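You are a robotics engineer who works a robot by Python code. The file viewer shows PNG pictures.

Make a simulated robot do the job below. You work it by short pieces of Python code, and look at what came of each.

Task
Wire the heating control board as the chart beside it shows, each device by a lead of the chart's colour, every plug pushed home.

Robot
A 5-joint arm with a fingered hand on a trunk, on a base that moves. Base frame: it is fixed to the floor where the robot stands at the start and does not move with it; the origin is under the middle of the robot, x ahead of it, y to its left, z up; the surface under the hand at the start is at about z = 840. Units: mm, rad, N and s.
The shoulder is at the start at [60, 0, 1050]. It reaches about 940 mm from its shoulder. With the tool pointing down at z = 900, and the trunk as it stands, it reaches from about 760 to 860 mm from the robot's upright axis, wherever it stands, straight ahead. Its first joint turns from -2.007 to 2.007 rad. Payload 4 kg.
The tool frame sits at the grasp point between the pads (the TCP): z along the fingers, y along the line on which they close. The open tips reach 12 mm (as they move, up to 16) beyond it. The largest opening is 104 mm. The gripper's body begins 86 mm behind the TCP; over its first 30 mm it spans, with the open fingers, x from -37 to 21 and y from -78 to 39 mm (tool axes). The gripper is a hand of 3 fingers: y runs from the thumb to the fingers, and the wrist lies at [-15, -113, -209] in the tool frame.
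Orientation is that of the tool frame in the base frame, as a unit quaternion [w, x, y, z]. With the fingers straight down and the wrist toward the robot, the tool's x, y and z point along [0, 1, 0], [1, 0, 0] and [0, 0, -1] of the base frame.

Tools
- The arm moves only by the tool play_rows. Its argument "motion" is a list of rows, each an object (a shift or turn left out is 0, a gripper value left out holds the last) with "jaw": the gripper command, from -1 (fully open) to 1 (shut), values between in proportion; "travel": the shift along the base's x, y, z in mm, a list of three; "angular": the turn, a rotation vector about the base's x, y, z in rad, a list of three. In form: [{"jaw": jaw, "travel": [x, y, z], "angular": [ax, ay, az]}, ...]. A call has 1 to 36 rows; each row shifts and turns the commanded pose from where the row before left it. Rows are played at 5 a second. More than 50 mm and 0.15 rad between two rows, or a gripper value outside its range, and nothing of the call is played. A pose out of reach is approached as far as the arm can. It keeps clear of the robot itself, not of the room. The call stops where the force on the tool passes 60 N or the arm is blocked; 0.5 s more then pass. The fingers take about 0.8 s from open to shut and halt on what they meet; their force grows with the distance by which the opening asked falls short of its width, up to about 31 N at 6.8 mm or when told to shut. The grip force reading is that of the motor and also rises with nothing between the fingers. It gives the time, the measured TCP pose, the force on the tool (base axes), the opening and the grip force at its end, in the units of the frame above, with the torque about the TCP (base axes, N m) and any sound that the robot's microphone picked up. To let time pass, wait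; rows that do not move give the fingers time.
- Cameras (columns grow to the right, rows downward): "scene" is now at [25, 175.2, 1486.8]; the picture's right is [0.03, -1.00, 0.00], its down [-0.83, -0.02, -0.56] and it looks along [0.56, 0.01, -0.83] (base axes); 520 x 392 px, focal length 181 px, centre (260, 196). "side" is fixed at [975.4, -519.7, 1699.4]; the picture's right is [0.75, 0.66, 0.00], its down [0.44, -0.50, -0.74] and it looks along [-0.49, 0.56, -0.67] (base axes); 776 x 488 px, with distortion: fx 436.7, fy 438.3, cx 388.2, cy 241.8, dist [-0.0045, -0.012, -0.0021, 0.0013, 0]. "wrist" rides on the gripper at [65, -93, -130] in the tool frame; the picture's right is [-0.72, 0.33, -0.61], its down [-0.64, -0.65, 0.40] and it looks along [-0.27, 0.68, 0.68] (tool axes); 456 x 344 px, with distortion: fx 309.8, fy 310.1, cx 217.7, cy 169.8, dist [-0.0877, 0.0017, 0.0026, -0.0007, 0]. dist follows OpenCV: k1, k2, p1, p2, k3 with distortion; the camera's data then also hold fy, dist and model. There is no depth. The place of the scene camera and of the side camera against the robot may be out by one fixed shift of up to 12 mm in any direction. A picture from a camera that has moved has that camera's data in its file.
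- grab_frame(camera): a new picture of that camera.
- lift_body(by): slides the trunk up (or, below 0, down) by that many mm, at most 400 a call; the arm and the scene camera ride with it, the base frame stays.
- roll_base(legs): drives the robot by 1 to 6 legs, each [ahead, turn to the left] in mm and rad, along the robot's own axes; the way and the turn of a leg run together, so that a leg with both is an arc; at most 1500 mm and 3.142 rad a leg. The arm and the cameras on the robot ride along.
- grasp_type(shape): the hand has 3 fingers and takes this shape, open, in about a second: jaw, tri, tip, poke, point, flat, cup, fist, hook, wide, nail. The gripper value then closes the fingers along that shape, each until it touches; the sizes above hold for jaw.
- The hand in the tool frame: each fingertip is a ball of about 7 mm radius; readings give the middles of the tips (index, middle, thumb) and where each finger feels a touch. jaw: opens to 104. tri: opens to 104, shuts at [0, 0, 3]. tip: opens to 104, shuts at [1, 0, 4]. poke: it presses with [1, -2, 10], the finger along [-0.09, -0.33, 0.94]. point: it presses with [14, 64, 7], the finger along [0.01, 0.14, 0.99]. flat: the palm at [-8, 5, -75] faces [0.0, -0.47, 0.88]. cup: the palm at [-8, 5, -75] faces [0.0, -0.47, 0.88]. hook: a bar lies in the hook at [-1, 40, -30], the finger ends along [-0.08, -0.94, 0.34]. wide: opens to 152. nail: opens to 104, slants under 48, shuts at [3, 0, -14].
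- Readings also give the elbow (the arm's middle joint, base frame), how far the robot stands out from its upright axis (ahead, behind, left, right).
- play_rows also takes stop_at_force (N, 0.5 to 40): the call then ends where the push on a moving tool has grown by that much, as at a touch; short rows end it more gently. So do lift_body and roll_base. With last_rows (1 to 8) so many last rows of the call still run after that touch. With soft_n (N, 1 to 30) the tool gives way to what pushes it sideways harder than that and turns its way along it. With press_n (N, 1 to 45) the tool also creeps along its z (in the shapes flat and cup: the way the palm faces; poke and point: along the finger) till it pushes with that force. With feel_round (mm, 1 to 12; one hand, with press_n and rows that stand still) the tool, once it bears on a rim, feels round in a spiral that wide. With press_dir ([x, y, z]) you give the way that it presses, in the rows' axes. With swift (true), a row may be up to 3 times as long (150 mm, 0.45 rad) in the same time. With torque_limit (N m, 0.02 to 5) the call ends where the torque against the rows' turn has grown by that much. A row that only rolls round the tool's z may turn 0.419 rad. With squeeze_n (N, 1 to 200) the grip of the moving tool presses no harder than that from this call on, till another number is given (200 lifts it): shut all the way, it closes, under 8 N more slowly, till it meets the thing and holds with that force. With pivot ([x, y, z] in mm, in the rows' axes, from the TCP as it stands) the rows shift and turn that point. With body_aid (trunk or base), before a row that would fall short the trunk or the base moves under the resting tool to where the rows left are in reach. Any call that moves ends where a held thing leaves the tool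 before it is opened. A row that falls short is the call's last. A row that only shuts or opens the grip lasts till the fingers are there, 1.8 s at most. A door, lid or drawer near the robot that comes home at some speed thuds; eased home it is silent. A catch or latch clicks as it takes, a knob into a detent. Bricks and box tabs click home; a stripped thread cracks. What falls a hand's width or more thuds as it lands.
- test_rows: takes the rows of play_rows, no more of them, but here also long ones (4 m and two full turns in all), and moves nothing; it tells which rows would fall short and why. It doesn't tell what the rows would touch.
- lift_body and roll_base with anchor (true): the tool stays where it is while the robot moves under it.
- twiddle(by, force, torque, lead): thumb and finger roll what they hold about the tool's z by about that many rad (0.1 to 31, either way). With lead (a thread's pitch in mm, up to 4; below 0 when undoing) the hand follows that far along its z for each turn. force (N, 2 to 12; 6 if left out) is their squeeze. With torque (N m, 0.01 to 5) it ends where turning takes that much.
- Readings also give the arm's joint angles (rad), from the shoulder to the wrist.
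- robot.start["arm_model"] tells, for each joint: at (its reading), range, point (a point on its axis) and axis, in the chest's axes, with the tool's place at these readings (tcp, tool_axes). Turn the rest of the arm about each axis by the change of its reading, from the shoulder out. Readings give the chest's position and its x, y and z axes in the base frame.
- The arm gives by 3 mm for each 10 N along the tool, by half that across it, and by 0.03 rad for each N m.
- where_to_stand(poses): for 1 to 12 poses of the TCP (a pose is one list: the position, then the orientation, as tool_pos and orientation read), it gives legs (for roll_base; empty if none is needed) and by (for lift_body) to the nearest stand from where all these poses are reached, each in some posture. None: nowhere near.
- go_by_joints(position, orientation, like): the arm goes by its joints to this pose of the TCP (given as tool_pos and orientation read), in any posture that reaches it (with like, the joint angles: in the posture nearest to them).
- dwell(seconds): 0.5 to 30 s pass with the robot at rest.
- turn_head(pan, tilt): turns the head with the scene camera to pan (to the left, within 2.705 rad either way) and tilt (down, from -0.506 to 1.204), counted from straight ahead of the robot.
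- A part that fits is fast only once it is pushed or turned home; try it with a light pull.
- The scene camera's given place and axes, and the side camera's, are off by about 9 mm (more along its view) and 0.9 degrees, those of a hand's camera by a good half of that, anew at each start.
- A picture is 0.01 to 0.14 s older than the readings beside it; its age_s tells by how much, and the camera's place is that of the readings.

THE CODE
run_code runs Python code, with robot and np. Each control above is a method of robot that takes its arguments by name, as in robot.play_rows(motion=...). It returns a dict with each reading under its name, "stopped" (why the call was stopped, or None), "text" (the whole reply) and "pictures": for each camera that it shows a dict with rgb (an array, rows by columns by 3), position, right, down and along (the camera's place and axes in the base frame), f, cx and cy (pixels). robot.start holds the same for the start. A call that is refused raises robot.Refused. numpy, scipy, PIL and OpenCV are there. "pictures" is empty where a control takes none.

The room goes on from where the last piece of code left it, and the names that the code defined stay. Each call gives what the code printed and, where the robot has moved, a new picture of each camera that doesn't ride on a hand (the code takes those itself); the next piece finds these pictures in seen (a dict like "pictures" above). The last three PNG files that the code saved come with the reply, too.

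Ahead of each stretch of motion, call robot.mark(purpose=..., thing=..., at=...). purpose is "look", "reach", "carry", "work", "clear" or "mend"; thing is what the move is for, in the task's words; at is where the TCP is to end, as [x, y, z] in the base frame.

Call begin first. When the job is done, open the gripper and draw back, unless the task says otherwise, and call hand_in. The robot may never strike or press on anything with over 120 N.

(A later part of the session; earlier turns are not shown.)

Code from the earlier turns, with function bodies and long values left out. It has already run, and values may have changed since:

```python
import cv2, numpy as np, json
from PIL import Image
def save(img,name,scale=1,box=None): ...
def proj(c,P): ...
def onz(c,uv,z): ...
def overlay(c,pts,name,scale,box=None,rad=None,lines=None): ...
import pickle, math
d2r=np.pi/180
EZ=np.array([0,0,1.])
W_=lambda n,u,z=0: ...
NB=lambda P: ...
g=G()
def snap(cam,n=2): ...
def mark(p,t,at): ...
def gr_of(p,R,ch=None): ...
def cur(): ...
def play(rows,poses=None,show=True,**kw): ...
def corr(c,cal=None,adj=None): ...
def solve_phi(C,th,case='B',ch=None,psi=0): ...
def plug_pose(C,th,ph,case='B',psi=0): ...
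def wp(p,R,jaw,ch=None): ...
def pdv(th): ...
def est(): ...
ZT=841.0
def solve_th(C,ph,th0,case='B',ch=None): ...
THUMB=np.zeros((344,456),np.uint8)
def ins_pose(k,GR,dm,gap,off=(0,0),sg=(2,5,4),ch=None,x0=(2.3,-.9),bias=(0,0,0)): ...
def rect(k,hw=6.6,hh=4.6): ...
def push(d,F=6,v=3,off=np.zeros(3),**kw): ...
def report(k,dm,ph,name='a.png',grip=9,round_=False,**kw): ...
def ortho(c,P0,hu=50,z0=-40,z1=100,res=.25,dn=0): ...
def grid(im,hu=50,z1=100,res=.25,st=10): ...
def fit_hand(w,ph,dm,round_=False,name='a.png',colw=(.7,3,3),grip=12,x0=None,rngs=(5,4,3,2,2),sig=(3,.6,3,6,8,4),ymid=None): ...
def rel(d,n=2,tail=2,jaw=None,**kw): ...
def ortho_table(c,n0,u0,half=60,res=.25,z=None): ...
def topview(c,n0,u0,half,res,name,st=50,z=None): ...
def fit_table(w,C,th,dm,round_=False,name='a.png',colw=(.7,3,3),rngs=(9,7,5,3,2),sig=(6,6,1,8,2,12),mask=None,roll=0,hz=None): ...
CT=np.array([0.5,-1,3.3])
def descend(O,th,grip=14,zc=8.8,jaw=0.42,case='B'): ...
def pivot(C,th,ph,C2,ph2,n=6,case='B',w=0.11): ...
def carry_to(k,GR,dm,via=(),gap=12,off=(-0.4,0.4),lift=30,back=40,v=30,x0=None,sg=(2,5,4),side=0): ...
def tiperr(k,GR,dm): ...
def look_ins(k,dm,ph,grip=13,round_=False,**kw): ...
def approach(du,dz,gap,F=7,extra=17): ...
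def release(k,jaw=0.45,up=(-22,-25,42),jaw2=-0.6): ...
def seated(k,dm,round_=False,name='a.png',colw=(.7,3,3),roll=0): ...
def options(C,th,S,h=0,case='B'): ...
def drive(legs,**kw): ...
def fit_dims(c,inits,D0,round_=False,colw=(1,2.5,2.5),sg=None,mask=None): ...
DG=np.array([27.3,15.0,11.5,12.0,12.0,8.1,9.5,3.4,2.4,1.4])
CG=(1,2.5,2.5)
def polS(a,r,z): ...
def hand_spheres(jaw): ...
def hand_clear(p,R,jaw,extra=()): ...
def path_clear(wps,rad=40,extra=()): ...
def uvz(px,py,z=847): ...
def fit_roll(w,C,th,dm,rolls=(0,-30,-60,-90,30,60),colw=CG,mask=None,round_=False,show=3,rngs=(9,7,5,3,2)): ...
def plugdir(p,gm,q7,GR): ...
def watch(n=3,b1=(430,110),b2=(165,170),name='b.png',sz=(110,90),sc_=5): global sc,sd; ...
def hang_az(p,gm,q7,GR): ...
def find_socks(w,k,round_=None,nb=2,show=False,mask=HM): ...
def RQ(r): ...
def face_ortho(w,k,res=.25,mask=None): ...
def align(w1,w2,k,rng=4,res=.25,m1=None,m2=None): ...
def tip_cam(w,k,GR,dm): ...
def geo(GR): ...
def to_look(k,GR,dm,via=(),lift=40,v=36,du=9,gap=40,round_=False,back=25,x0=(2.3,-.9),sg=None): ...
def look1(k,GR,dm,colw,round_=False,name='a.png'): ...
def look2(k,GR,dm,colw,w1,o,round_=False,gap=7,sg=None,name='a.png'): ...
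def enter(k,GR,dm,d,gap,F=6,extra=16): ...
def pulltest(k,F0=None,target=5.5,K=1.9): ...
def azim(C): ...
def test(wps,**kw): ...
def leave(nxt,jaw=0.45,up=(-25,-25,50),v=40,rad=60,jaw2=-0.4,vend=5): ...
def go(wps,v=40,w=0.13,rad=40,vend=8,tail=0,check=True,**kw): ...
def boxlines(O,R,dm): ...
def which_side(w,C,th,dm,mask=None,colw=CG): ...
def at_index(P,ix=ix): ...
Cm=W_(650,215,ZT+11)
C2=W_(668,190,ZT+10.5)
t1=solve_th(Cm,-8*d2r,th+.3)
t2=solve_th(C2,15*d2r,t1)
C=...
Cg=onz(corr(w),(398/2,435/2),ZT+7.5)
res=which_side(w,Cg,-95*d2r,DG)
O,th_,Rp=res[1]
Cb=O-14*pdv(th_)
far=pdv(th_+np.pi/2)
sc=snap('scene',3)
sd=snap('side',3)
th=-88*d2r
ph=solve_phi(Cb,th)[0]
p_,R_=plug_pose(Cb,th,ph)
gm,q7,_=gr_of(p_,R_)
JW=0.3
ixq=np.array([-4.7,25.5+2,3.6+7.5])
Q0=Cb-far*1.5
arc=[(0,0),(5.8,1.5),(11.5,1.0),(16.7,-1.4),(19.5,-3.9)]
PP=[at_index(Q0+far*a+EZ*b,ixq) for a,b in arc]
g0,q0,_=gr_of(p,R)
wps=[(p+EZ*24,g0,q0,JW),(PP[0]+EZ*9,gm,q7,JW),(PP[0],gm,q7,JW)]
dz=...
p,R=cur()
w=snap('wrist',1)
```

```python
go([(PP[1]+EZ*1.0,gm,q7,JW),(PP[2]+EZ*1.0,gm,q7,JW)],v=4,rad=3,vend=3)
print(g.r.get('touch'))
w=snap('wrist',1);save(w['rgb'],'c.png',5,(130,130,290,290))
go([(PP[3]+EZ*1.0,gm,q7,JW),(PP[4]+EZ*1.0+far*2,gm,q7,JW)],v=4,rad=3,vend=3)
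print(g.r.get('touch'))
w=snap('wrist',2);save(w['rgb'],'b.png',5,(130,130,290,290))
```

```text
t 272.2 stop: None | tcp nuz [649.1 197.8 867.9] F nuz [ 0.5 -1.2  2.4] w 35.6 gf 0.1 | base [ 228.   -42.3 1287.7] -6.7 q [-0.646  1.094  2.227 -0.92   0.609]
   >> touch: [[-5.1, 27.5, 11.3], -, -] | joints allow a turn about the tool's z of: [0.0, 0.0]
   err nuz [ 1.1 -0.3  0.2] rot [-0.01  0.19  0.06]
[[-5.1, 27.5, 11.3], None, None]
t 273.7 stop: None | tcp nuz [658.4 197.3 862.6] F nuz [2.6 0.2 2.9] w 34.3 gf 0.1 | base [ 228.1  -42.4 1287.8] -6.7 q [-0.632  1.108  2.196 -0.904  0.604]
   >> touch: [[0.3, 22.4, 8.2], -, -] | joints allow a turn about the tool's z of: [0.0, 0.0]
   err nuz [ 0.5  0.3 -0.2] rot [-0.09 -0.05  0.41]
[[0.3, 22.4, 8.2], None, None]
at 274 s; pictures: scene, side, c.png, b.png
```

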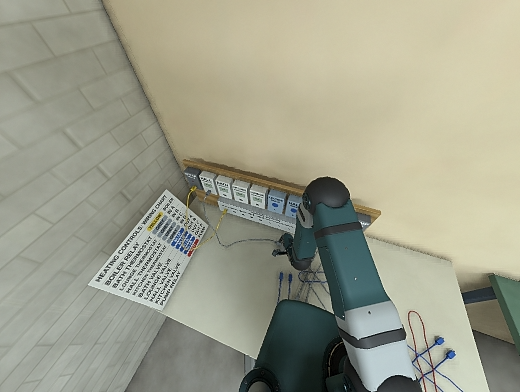

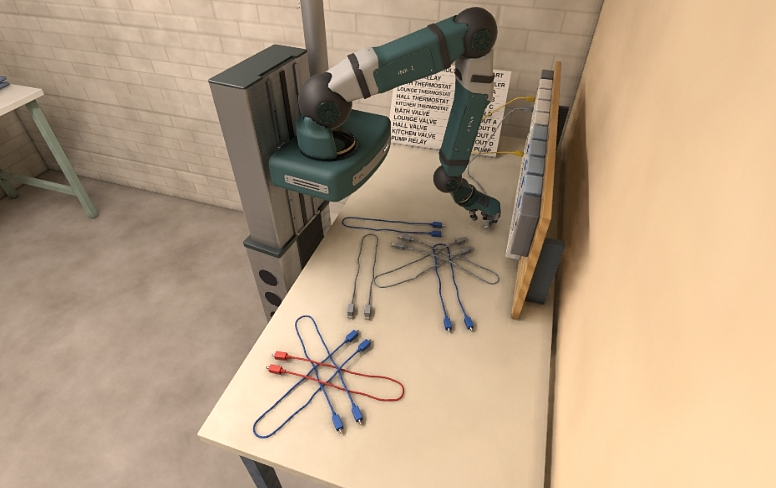

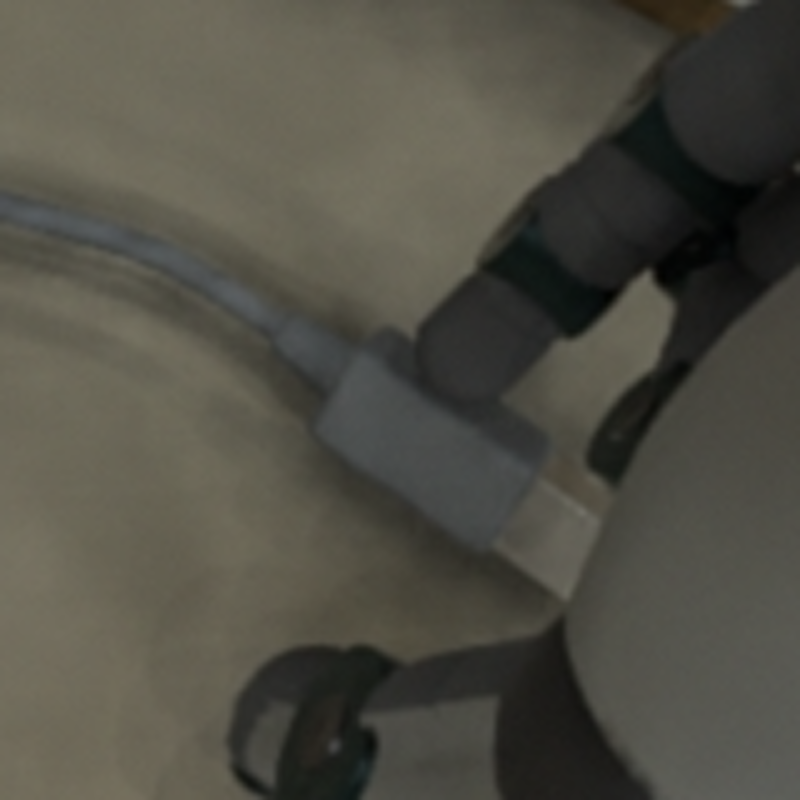

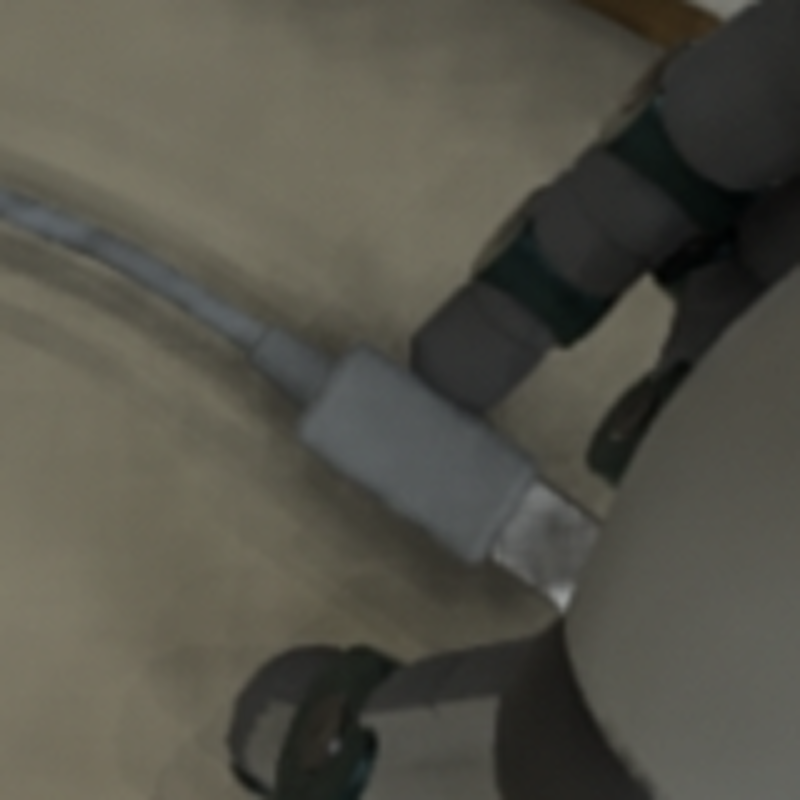

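```python
p,R=est()
Cf=Cb+far*12.5;Cf[2]=ZT+12;pe=Cf-R@CT
go([(p+far*2.5-EZ*4.5,gm,q7,JW),(p+far*6-EZ*6,gm,q7,JW),(pe,gm,q7,JW)],v=5,rad=2,vend=3)
print(g.r.get('touch'),hand_clear(*cur(),JW))
w=snap('wrist',2);save(w['rgb'],'b.png',5,(130,130,290,290))
M2=np.zeros_like(THUMB);M2[256:,175:]=1;M2[:,243:]=1
res=which_side(w,Cf,-95*d2r,DG,M2)
```

```text
t 275.2 stop: None | tcp nuz [678.8 197.9 855.9] F nuz [ 0.3 -0.6  0.3] w 37.3 gf 0.1 | base [ 228.1  -42.3 1287.8] -6.7 q [-0.611  1.127  2.135 -0.86   0.611]
   >> joints allow a turn about the tool's z of: [0.0, 0.0]
   err nuz [-0.2  0.4  0. ] rot [ 0.02  0.1  -0.12]
None (9.1, 'hub', array([  4.,  41., -24.]))
plug front [676.4 184.4 847. ] th -88.3 x [ 1.3 -1.8 -0.   0.  -0.   6.7] rms 0.25 n 81
plug front [674.  184.  848.8] th -91.2 x [ 1.9 -0.   3.5  0.   3.8  0. ] rms 0.23 n 80
at 275 s; pictures: scene, side, b.png, a.png
```

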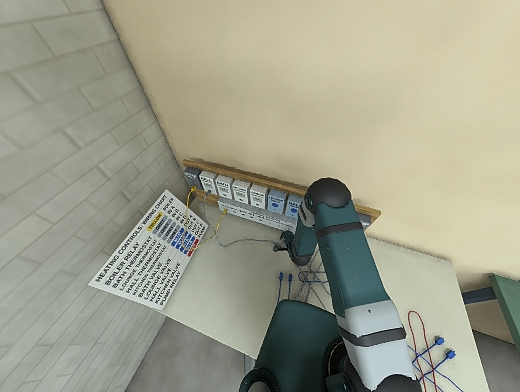

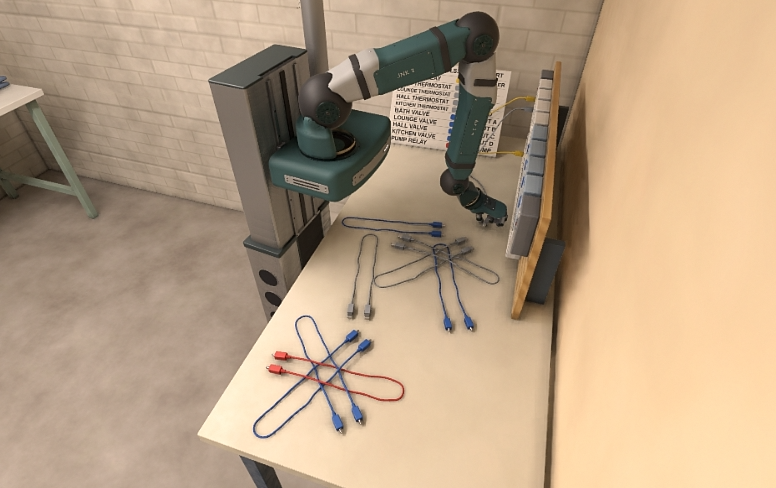

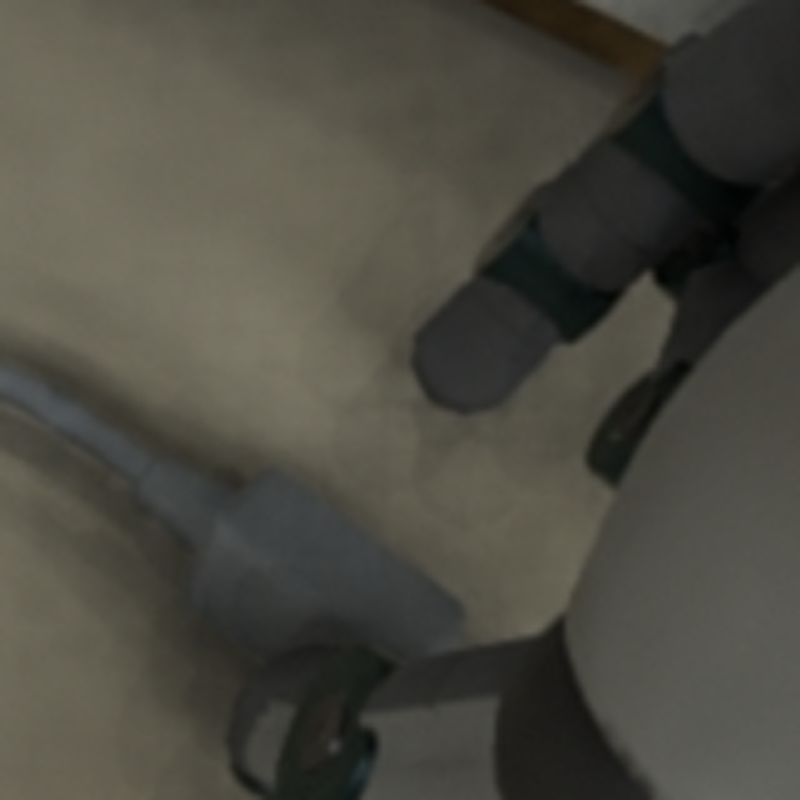

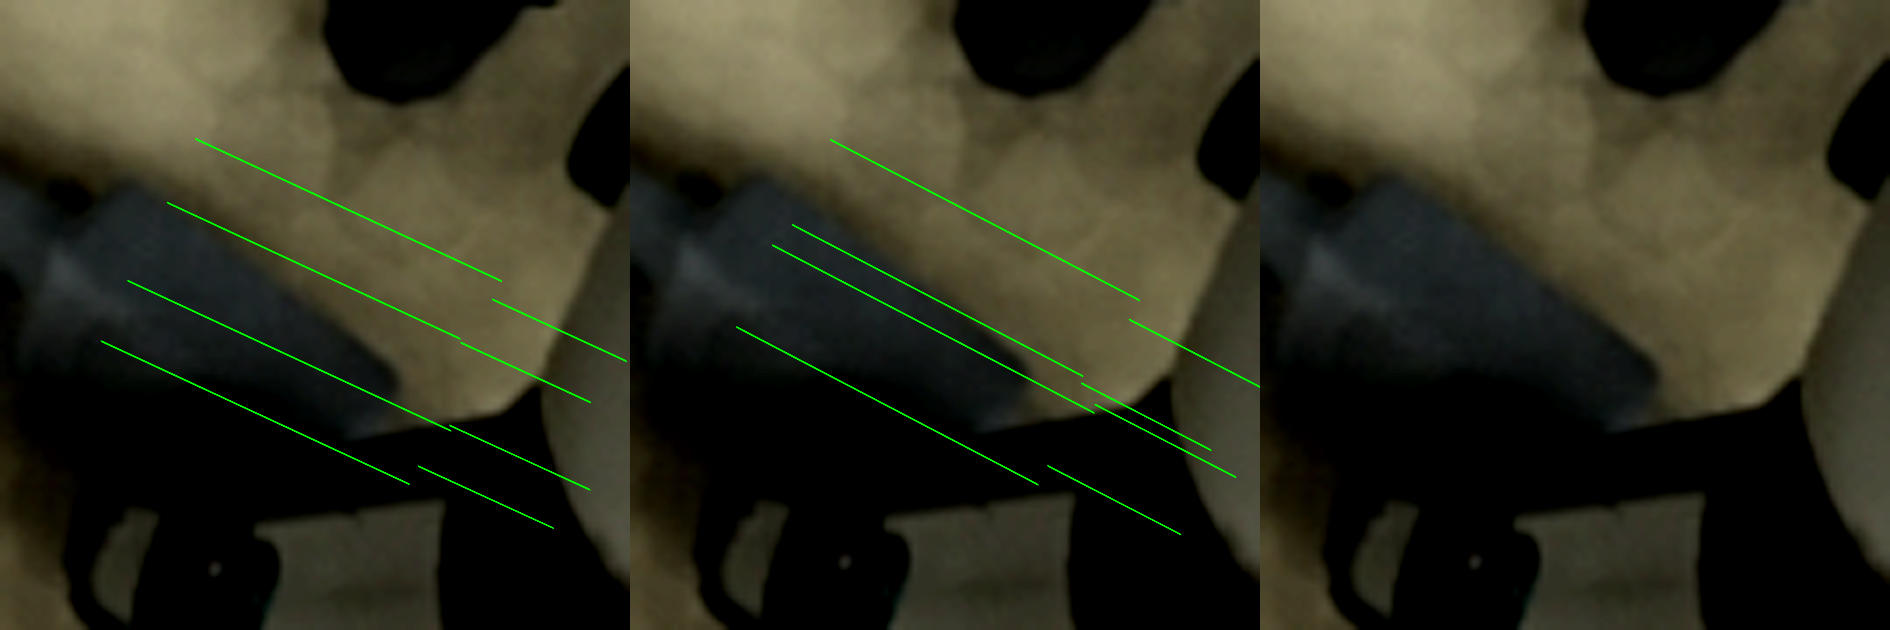

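```python
Cg=onz(corr(w),(130+318/5,130+600/5),ZT+7);print(NB(Cg))
M2=np.zeros_like(THUMB);M2[258:,175:]=1;M2[:,243:]=1
res=which_side(w,Cg,-100*d2r,DG,M2)
```

```text
[666.876 203.765 848.   ]
plug front [664.9 190.2 847.1] th -101.2 x [ 0.   0.7  0.  -0.   0.  -1.2] rms 0.26 n 77
plug front [664.7 190.  848.9] th -100.2 x [ 0.3  0.1 -0.2 -0.1 -0.2 -0. ] rms 0.37 n 78
at 275 s; pictures: a.png
```

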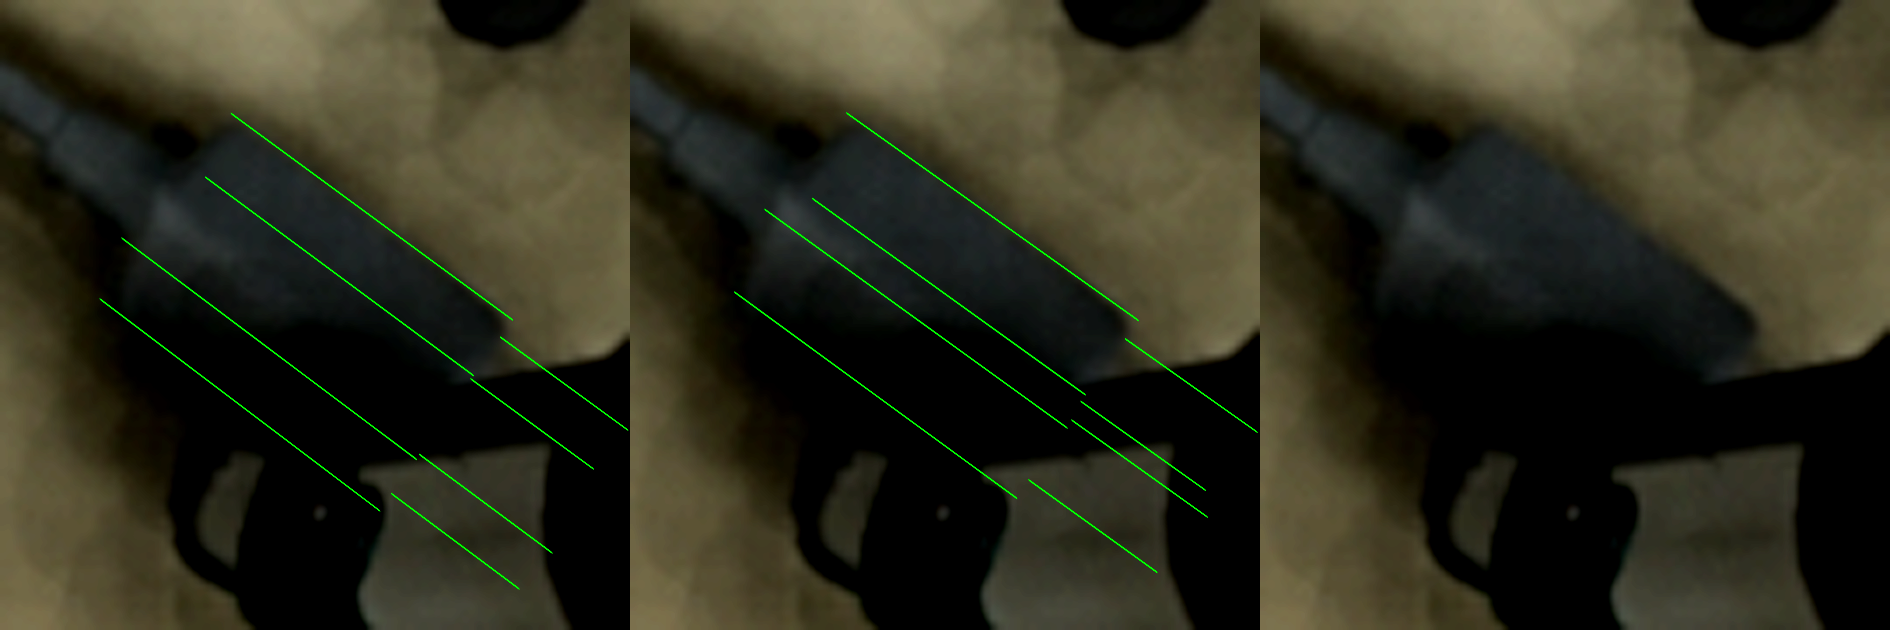

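```python
O,th_,Rp=res[1];Cb=O-14.5*pdv(th_);far=pdv(th_+np.pi/2)
th=-94*d2r;ph=solve_phi(Cb,th)[0];p_,R_=plug_pose(Cb,th,ph);gm,q7,_=gr_of(p_,R_);print(ph/d2r)
JW=0.66;ixq=np.array([-4.4,14.1+2,3.6+7.3])
Q0=Cb-far*1.5+pdv(th_)*0.5;Q0[2]=855.2
P0=at_index(Q0,ixq)
p,R=est();g0,q0,_=gr_of(p,R)
wps=[(p+EZ*22+far*-2,g0,q0,0.3),(P0+EZ*9,gm,q7,JW),(P0,gm,q7,JW)]
print(path_clear(wps+[(P0+far*29-EZ*13,gm,q7,JW)],6))
mark('mend','grey lead',P0)
go(wps,v=12,w=0.12,rad=5,vend=1.5,tail=2)
dz=0
for i in range(3):
    if g.r.get('touch') and g.r['touch'][0]: break
    rel([0,0,-1.1],1,2);dz-=1.1
p,R=cur();print(dz,g.r['fingertips'],g.r.get('touch'))
if g.r.get('touch') and g.r['touch'][0]:
    q=p+R@np.array(g.r['touch'][0]);print('contact along/across',(q-Cb)@pdv(th_),(q-Cb)@far,q[2])
w=snap('wrist',1);save(w['rgb'],'b.png',5,(130,130,290,290))
```

```text
-29.37236548311829
(9.8, 'hub', array([  4.,  41., -24.]))
t 277.2 stop: None | tcp nuz [648.5 202.7 866.8] F nuz [ 0.1 -1.4  2.6] w 17.5 gf 0.1 | base [ 227.9  -42.4 1287.8] -6.7 q [-0.649  1.14   2.227 -1.025  0.757]
   >> mean force: [0.01, 0.15, 0.2] | touch: [[-5.0, 15.2, 11.4], -, -] | joints allow a turn about the tool's z of: [0.0, 0.0]
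   err nuz [-1.  -0.6 -0.1] rot [ 0.1   0.17 -0.06]
0 [[1.3, 13.6, 4.1], [-8.6, -4.4, -49.0], [0.2, -14.9, 2.1]] [[-5.0, 15.2, 11.4], None, None]
contact along/across 1.681506285668587 -3.2339730619606155 854.3684177056347
at 277 s; pictures: scene, side, b.png
```

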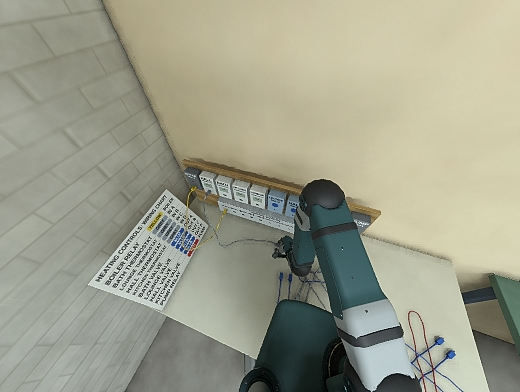

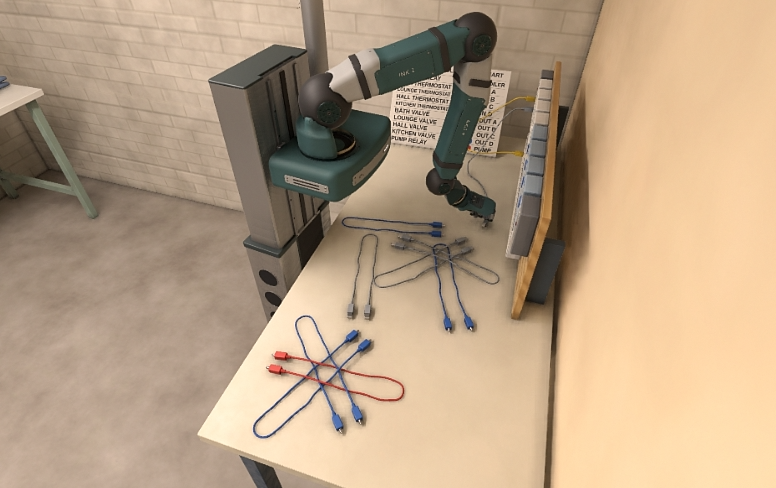

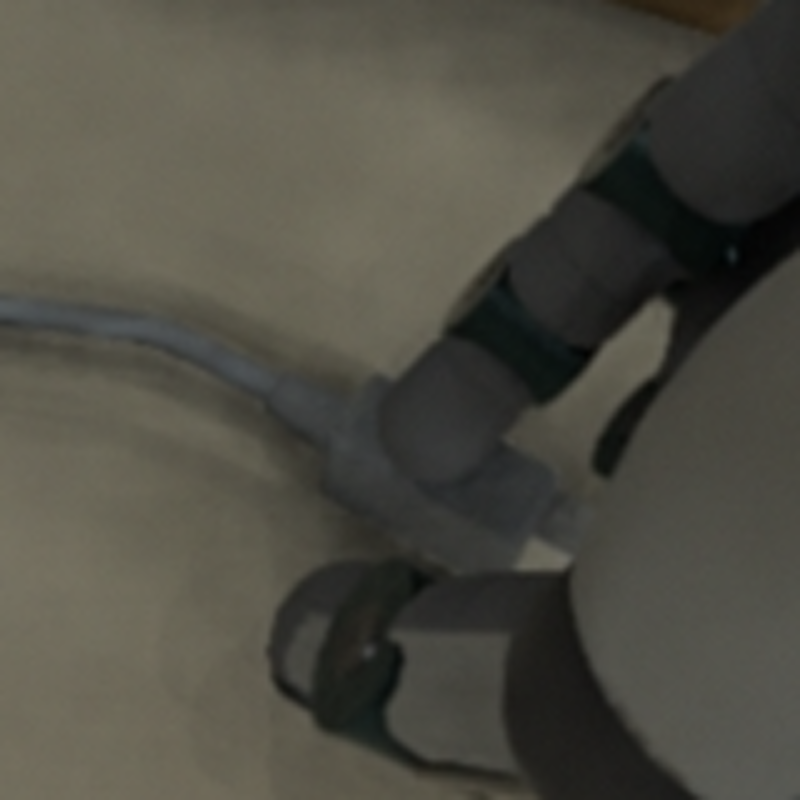

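```python
A_=lambda a,b:(P0+far*a+EZ*b,gm,q7,JW)
go([A_(1,-0.5),A_(6,0.9),A_(11.8,0.6),A_(17,-1.7),A_(22,-4.3),A_(25,-7.5)],v=4,rad=2,vend=2.5)
print(g.r['fingertips'],g.r.get('touch'))
w=snap('wrist',2);save(w['rgb'],'b.png',5,(130,130,290,290))
```

```text
t 279.1 stop: None | tcp nuz [673.8 199.8 856.8] F nuz [ 0.5 -0.1 -0.3] w 15.8 gf 0.0 | base [ 228.1  -42.3 1287.8] -6.7 q [-0.613  1.161  2.161 -0.979  0.749]
   >> joints allow a turn about the tool's z of: [0.0, 0.0]
   err nuz [-0.3  0.9 -2.6] rot [-0.12 -0.08  0.2 ]
[[-0.3, 15.5, 5.7], [-9.1, -4.4, -47.4], [-1.0, -17.3, 2.6]] None
at 279 s; pictures: scene, side, b.png
```

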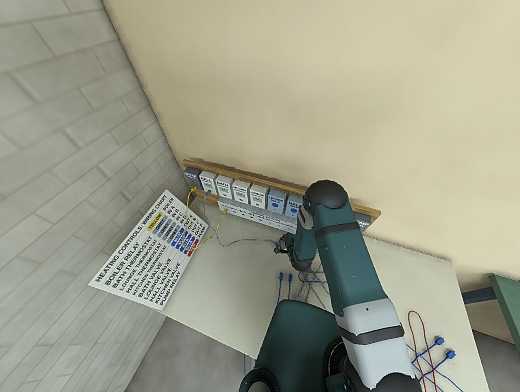

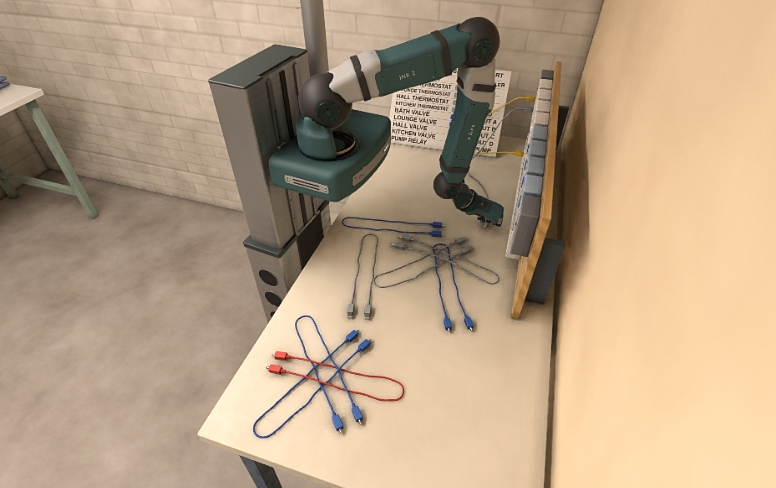

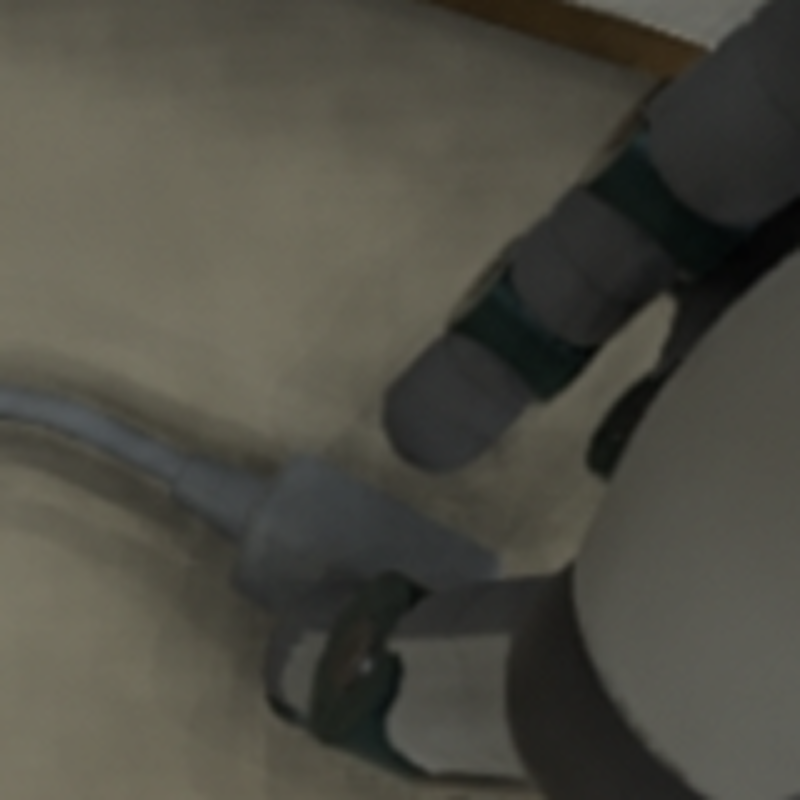

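```python
Cg=onz(corr(w),(130+360/5,130+565/5),ZT+7);print(NB(Cg))
M2=np.zeros_like(THUMB);M2[244:,183:]=1;M2[:,243:]=1
c=corr(w);ims=[];p,R=cur()
for roll in (0,25,50,75,90):
    r=roll*d2r;hz=0.3+(DG[2]*math.cos(r)+DG[1]*math.sin(r))/2
    O,t,Rr=fit_table(w,Cg,-100*d2r,DG,colw=CG,mask=M2,roll=r,hz=hz,sig=(6,3,3,.5,2,12),name=None)
    print('   thumb in plug',(Rr.T@(p+R@np.array(g.r['fingertips'][2])-O)).round(1),'index',(Rr.T@(p+R@np.array(g.r['fingertips'][0])-O)).round(1))
    uv=proj(c,O-Rr[:,0]*15)[0].astype(int);box=(uv[0]-45,uv[1]-35,uv[0]+35,uv[1]+30)
    ims.append(overlay(c,None,None,7,box,lines=boxlines(O,Rr,DG)[:4]))
ims.append(overlay(c,None,None,7,box))
im=np.vstack([np.hstack(ims[:3]),np.hstack(ims[3:])]);Image.fromarray(np.clip((im.astype(float)-45)*3,0,255).astype(np.uint8)).save('a.png')
```

```text
[668.813 203.822 848.   ]
plug front [666.2 190.1 846.6] th -102.3 x [ 0.3  0.3 -0.4 -0.   0.  -2.3] rms 0.24 n 65
   thumb in plug [ -9.2 -11.9   7.4] index [-15.7  20.4   5.1]
plug front [665.3 189.  849.7] th -100.8 x [ 1.6 -0.6  0.3 -0.1 -0.1 -0.8] rms 0.35 n 60
   thumb in plug [-10.8  -8.1   8.5] index [-16.4  20.3  -7.3]
plug front [665.  189.5 849. ] th -100.9 x [ 1.1 -1.7 -0.1  0.   0.3 -1.8] rms 0.28 n 66
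   thumb in plug [-10.4  -3.2  11.1] index [-16.1  15.8 -15.2]
plug front [665.4 189.7 847.8] th -101.0 x [ 0.8 -1.8  0.3  0.  -0.4 -2.4] rms 0.25 n 66
   thumb in plug [-10.2   2.8  12. ] index [-15.9   8.7 -19.9]
plug front [665.3 189.4 848.9] th -99.6 x [ 1.2  0.8  1.  -0.1  0.4 -3. ] rms 0.37 n 64
   thumb in plug [-10.8   4.5  10.7] index [-15.7   2.  -21.8]
at 279 s; pictures: a.png
```

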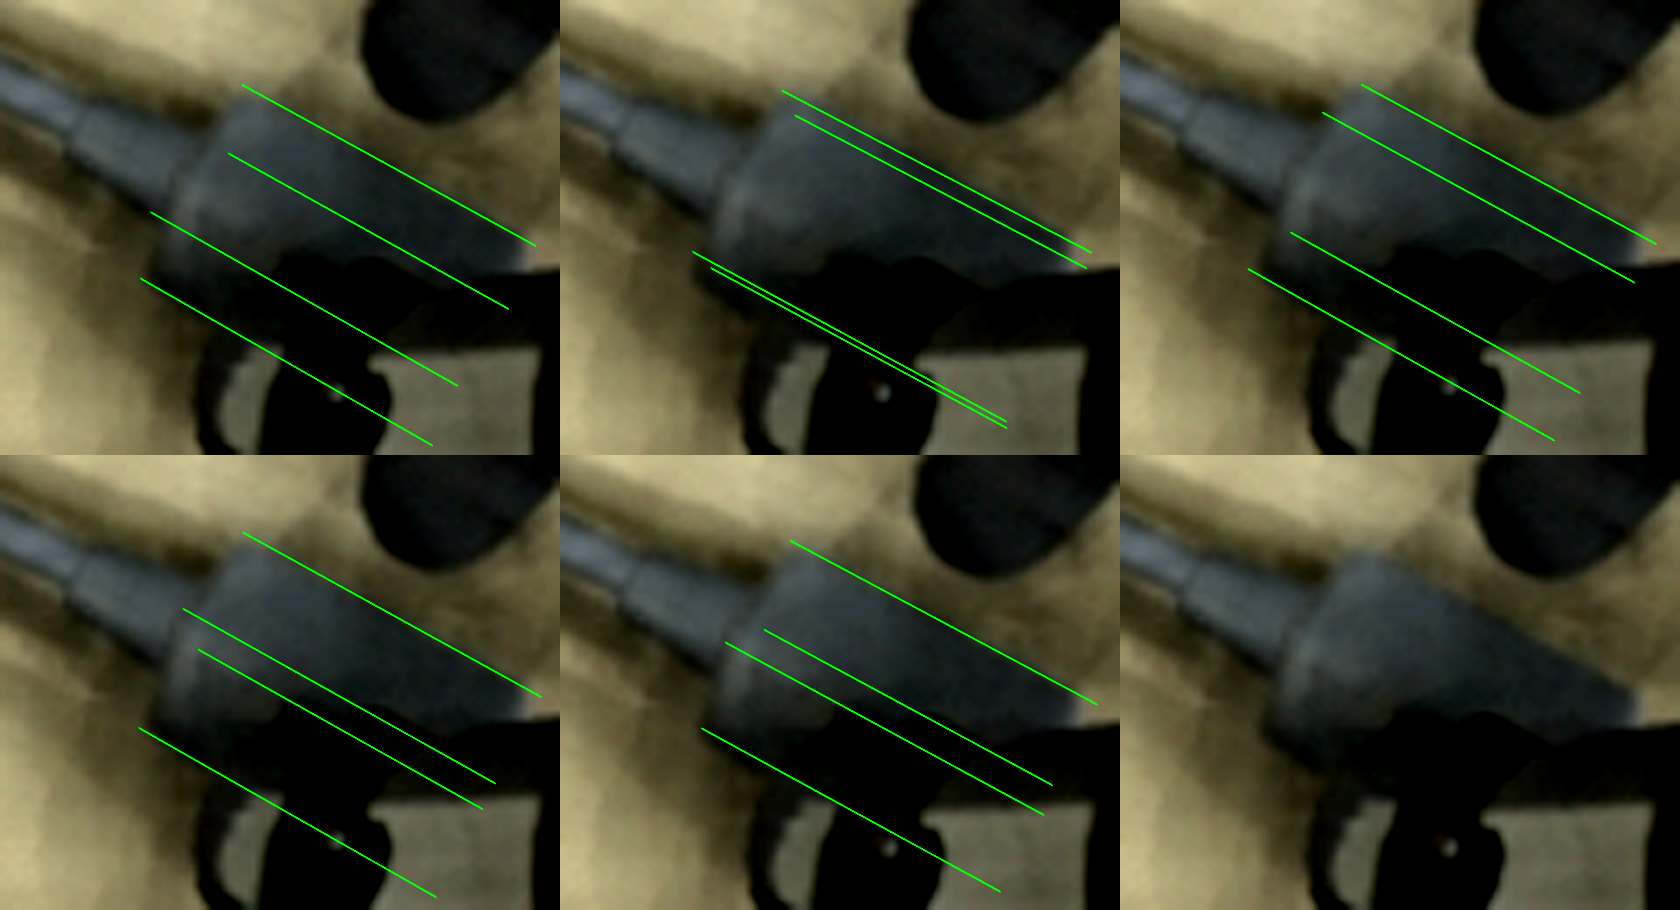

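```python
O=W_(665.3,189.5,848.5);th_=-100.3*d2r;Cb=O-15*pdv(th_);far=pdv(th_+np.pi/2)
th=-94*d2r;psi=5*d2r;ph=solve_phi(Cb,th,psi=psi)[0];p_,R_=plug_pose(Cb,th,ph,psi=psi);gm,q7,_=gr_of(p_,R_);print(ph/d2r,gm/d2r)
JW=0.72;ixq=np.array([-4.6,15.0,11.2])
Q0=Cb+far*2.3+pdv(th_)*1;Q0[2]=854.6
P0=at_index(Q0,ixq)
p,R=est();g0,q0,_=gr_of(p,R)
wps=[(p+EZ*20,g0,q0,0.5),(P0+EZ*7,gm,q7,JW),(P0,gm,q7,JW)]
print(path_clear(wps+[(P0+far*25-EZ*11,gm,q7,JW)],6))
mark('mend','grey lead',P0)
go(wps,v=10,w=0.12,rad=4,vend=1.5,tail=3)
dz=0
def fz(): return g.r['mean force'][2]
for i in range(4):
    if fz()>1.8: break
    st=-1.2 if fz()<.7 else -.7
    rel([0,0,st],1,3);dz+=st
p,R=cur();print(dz,g.r['fingertips'],g.r.get('touch'))
if g.r.get('touch') and g.r['touch'][0]:
    q=p+R@np.array(g.r['touch'][0]);print('contact along/across',(q-Cb)@pdv(th_),(q-Cb)@far,q[2])
w=snap('wrist',1);save(w['rgb'],'b.png',5,(130,130,290,290))
```

```text
-32.38896400229789 128.27009757516657
(16.2, 'hub', array([  4.,  37., -22.]))
t 280.9 stop: None | tcp nuz [653.9 201.4 865.8] F nuz [ 0.2  0.2 -0.3] w 14.6 gf 0.1 | base [ 228.   -42.3 1287.7] -6.7 q [-0.639  1.204  2.22  -1.187  0.749]
   >> mean force: [0.13, 0.52, 1.2] | joints allow a turn about the tool's z of: [0.0, 0.0]
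   err nuz [-0.1 -0.2  0.6] rot [-0.    0.06 -0.16]
t 281.8 stop: None | tcp nuz [653.8 201.1 865.7] F nuz [-0.7 -1.5  3.5] w 12.6 gf 0.0 | base [ 228.5  -44.1 1287.8] -6.7 q [-0.639  1.206  2.22  -1.189  0.749]
   >> mean force: [0.19, -0.19, 2.09] | touch: [[-4.8, 14.8, 10.5], -, -] | joints allow a turn about the tool's z of: [0.0, 0.0]
   mean F nuz [ 0.1  -0.25  2.09]
-0.7 [[1.3, 14.5, 4.8], [-9.1, -4.4, -47.4], [0.0, -14.8, 2.6]] [[-4.8, 14.8, 10.5], None, None]
contact along/across 2.106466667793035 2.009840478807789 855.6396545823869
at 282 s; pictures: scene, side, b.png
```

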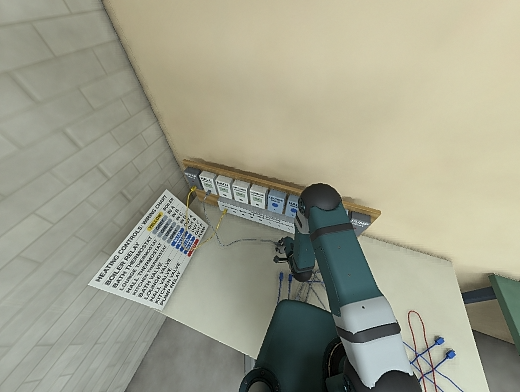

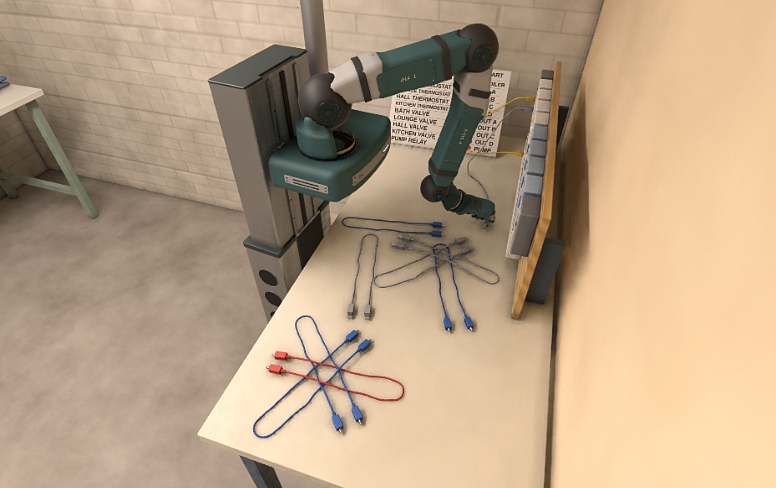

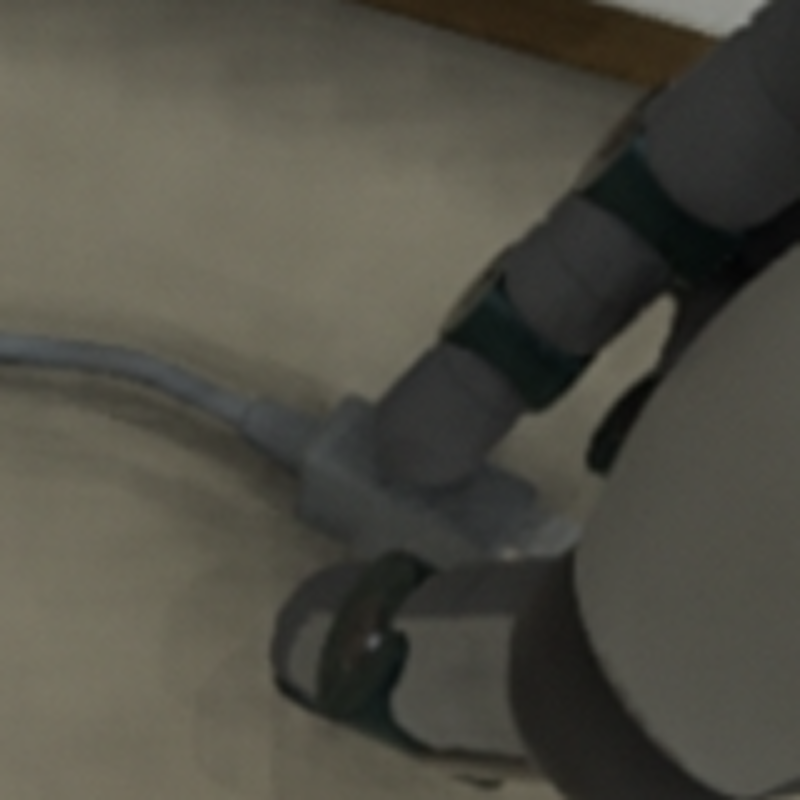

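```python
path=[(5.35,0.4),(12.2,-2.0),(16,-2.9),(20.3,-5.5)]
prev=(0,0);ims=[];Fz=fz()
for a,b in path:
    adj=np.clip((Fz-3.8)/2.5,-1.0,1.0)
    rel(far*(a-prev[0])+EZ*(b-prev[1]+adj),2,2);prev=(a,b);Fz=NB(np.array(g.r['contact_force']))[2]*.5+fz()*.5
    print(a,g.r['fingertips'][0],g.r['fingertips'][2],g.r.get('touch'))
    w=snap('wrist',1);ims.append(overlay(w,None,None,4,(150,170,270,290)))
    if Fz<0.4: break
Image.fromarray(np.clip((np.hstack(ims).astype(float)-35)*2.2,0,255).astype(np.uint8)).save('b.png')
```

```text
t 283.1 stop: None | tcp nuz [659.3 200.  866.9] F nuz [ 0.2 -0.1  2.7] w 14.1 gf 0.1 | base [ 228.7  -43.8 1287.7] -6.7 q [-0.63   1.204  2.211 -1.183  0.749]
   >> mean force: [-0.13, -0.51, 4.39] | touch: [[-4.9, 18.5, 12.2], -, -] | joints allow a turn about the tool's z of: [0.0, 0.0]
   mean F nuz [-0.33 -0.41  4.39]
5.35 [0.1, 16.3, 3.6] [0.0, -14.8, 2.6] [[-4.9, 18.5, 12.2], None, None]
t 284.2 stop: None | tcp nuz [665.9 198.5 863.6] F nuz [ 1.3 -0.2  4.4] w 14.7 gf 0.1 | base [ 228.8  -43.9 1287.8] -6.7 q [-0.621  1.208  2.192 -1.166  0.749]
   >> mean force: [1.67, 0.9, 4.08] | touch: [[-4.7, 14.5, 9.8], -, -] | joints allow a turn about the tool's z of: [0.0, 0.0]
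   mean F nuz [1.89 0.14 4.08]
12.2 [-0.3, 14.5, 3.9] [0.0, -14.8, 2.6] [[-4.7, 14.5, 9.8], None, None]
t 285.4 stop: None | tcp nuz [669.5 198.  862.5] F nuz [ 0.1 -1.6  3. ] w 10.9 gf 0.0 | base [ 228.7  -44.  1287.8] -6.7 q [-0.616  1.21   2.182 -1.154  0.745]
   >> mean force: [0.8, 0.18, 2.29] | touch: [[-1.1, 10.6, 7.5], -, -] | joints allow a turn about the tool's z of: [0.0, 0.0]
   mean F nuz [ 0.8  -0.16  2.29]
16 [0.7, 14.3, 4.9] [0.0, -14.8, 2.6] [[-1.1, 10.6, 7.5], None, None]
t 286.3 stop: None | tcp nuz [673.3 197.  859.4] F nuz [-0.6  0.4  0.8] w 14.3 gf 0.1 | base [ 228.8  -43.9 1287.7] -6.7 q [-0.611  1.22   2.166 -1.147  0.747]
   >> mean force: [0.05, 0.17, 0.55] | touch: [-, -, [-2.8, -8.7, 6.2]] | joints allow a turn about the tool's z of: [0.0, 0.0]
   mean F nuz [0.12 0.13 0.55]
20.3 [0.0, 13.5, 3.5] [0.0, -14.8, 2.6] [None, None, [-2.8, -8.7, 6.2]]
at 286 s; pictures: scene, side, b.png
```

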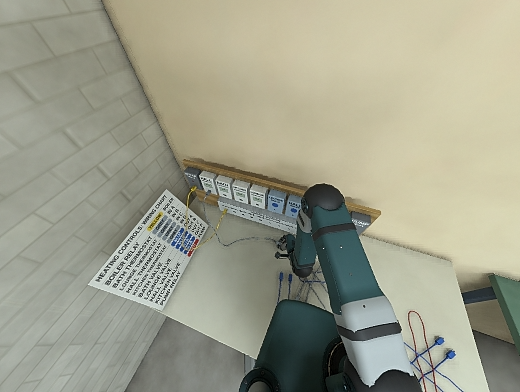

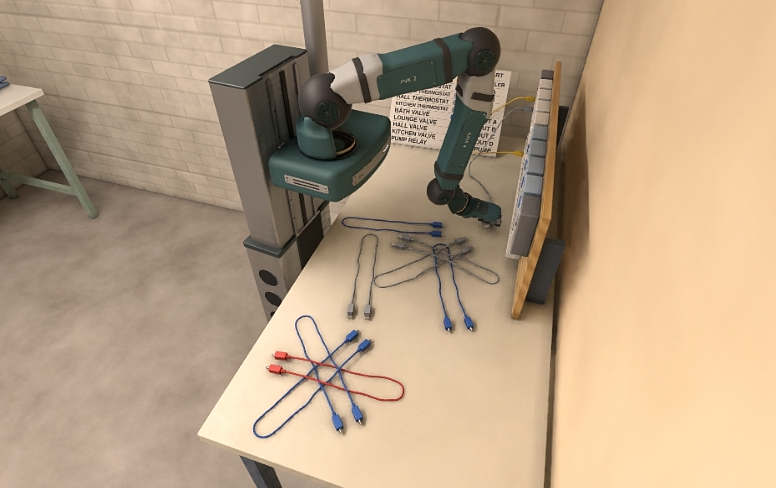

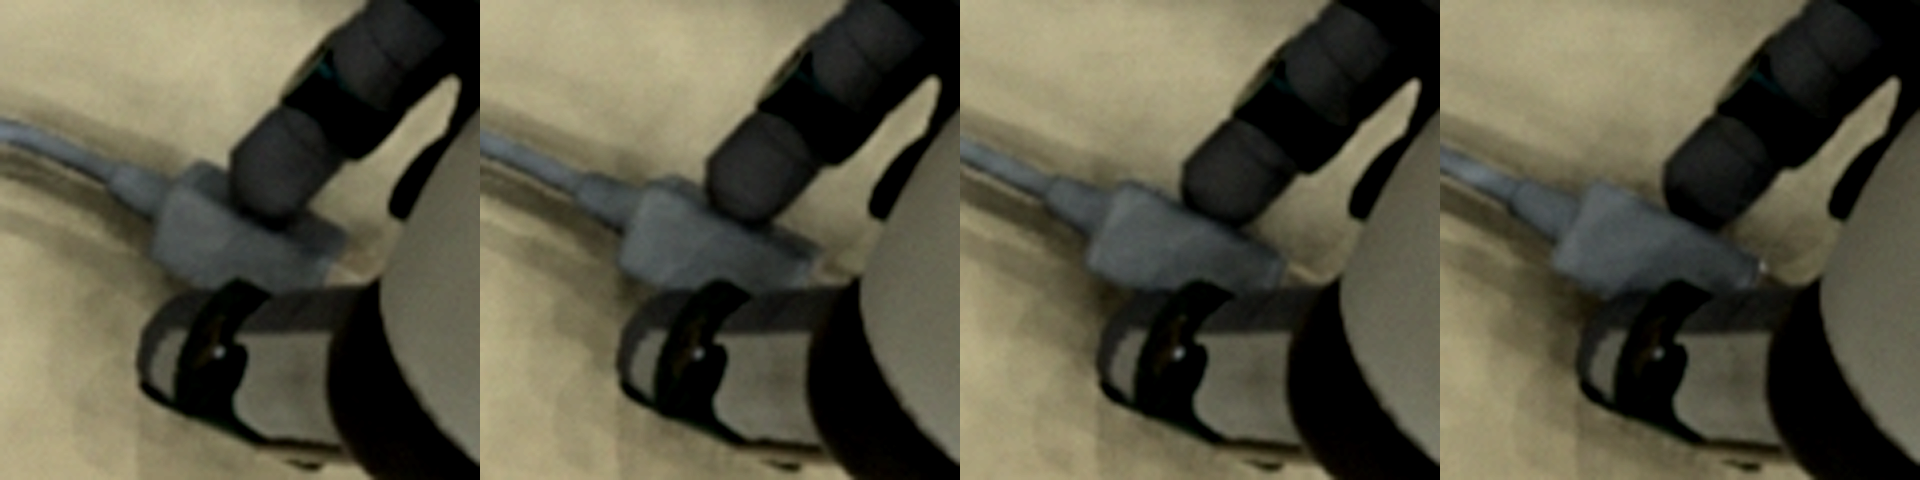

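```python
ims=[]
for a,b in ((1.5,-2.6),(1.8,-2.2)):
    rel(far*a+EZ*b,1,2)
    print(a,g.r['fingertips'][0],g.r['fingertips'][2],g.r.get('touch'))
    w=snap('wrist',2);ims.append(overlay(w,None,None,6,(150,170,270,290)))
    if fz()>7: break
Image.fromarray(np.clip((np.hstack(ims).astype(float)-35)*2.2,0,255).astype(np.uint8)).save('b.png')
```

```text
t 287.4 stop: None | tcp nuz [675.8 198.1 856.6] F nuz [-0.9  0.5 -0.2] w 15.0 gf 2.6 | base [ 228.9  -43.8 1287.8] -6.7 q [-0.609  1.227  2.155 -1.145  0.747]
   >> mean force: [0.34, 0.05, 0.33] | touch: [[0.2, 8.3, 5.0], -, [-0.7, -8.8, 3.0]] | joints allow a turn about the tool's z of: [0.0, 0.0]
   mean F nuz [ 0.33 -0.09  0.33]
1.5 [1.7, 12.4, 3.5] [0.3, -15.2, 2.6] [[0.2, 8.3, 5.0], None, [-0.7, -8.8, 3.0]]
t 288.4 stop: None | tcp nuz [677.1 197.7 854. ] F nuz [0.  0.8 2.1] w 12.4 gf 0.7 | base [ 228.7  -43.8 1287.8] -6.7 q [-0.606  1.234  2.149 -1.143  0.745]
   >> mean force: [-0.06, 0.32, 1.7] | touch: [[1.0, 8.8, 5.1], -, [-4.3, -14.1, 9.2]] | joints allow a turn about the tool's z of: [0.0, 0.0]
   mean F nuz [0.08 0.32 1.7 ]
1.8 [-0.8, 13.4, 3.9] [0.8, -14.2, 2.8] [[1.0, 8.8, 5.1], None, [-4.3, -14.1, 9.2]]
at 288 s; pictures: scene, side, b.png
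```

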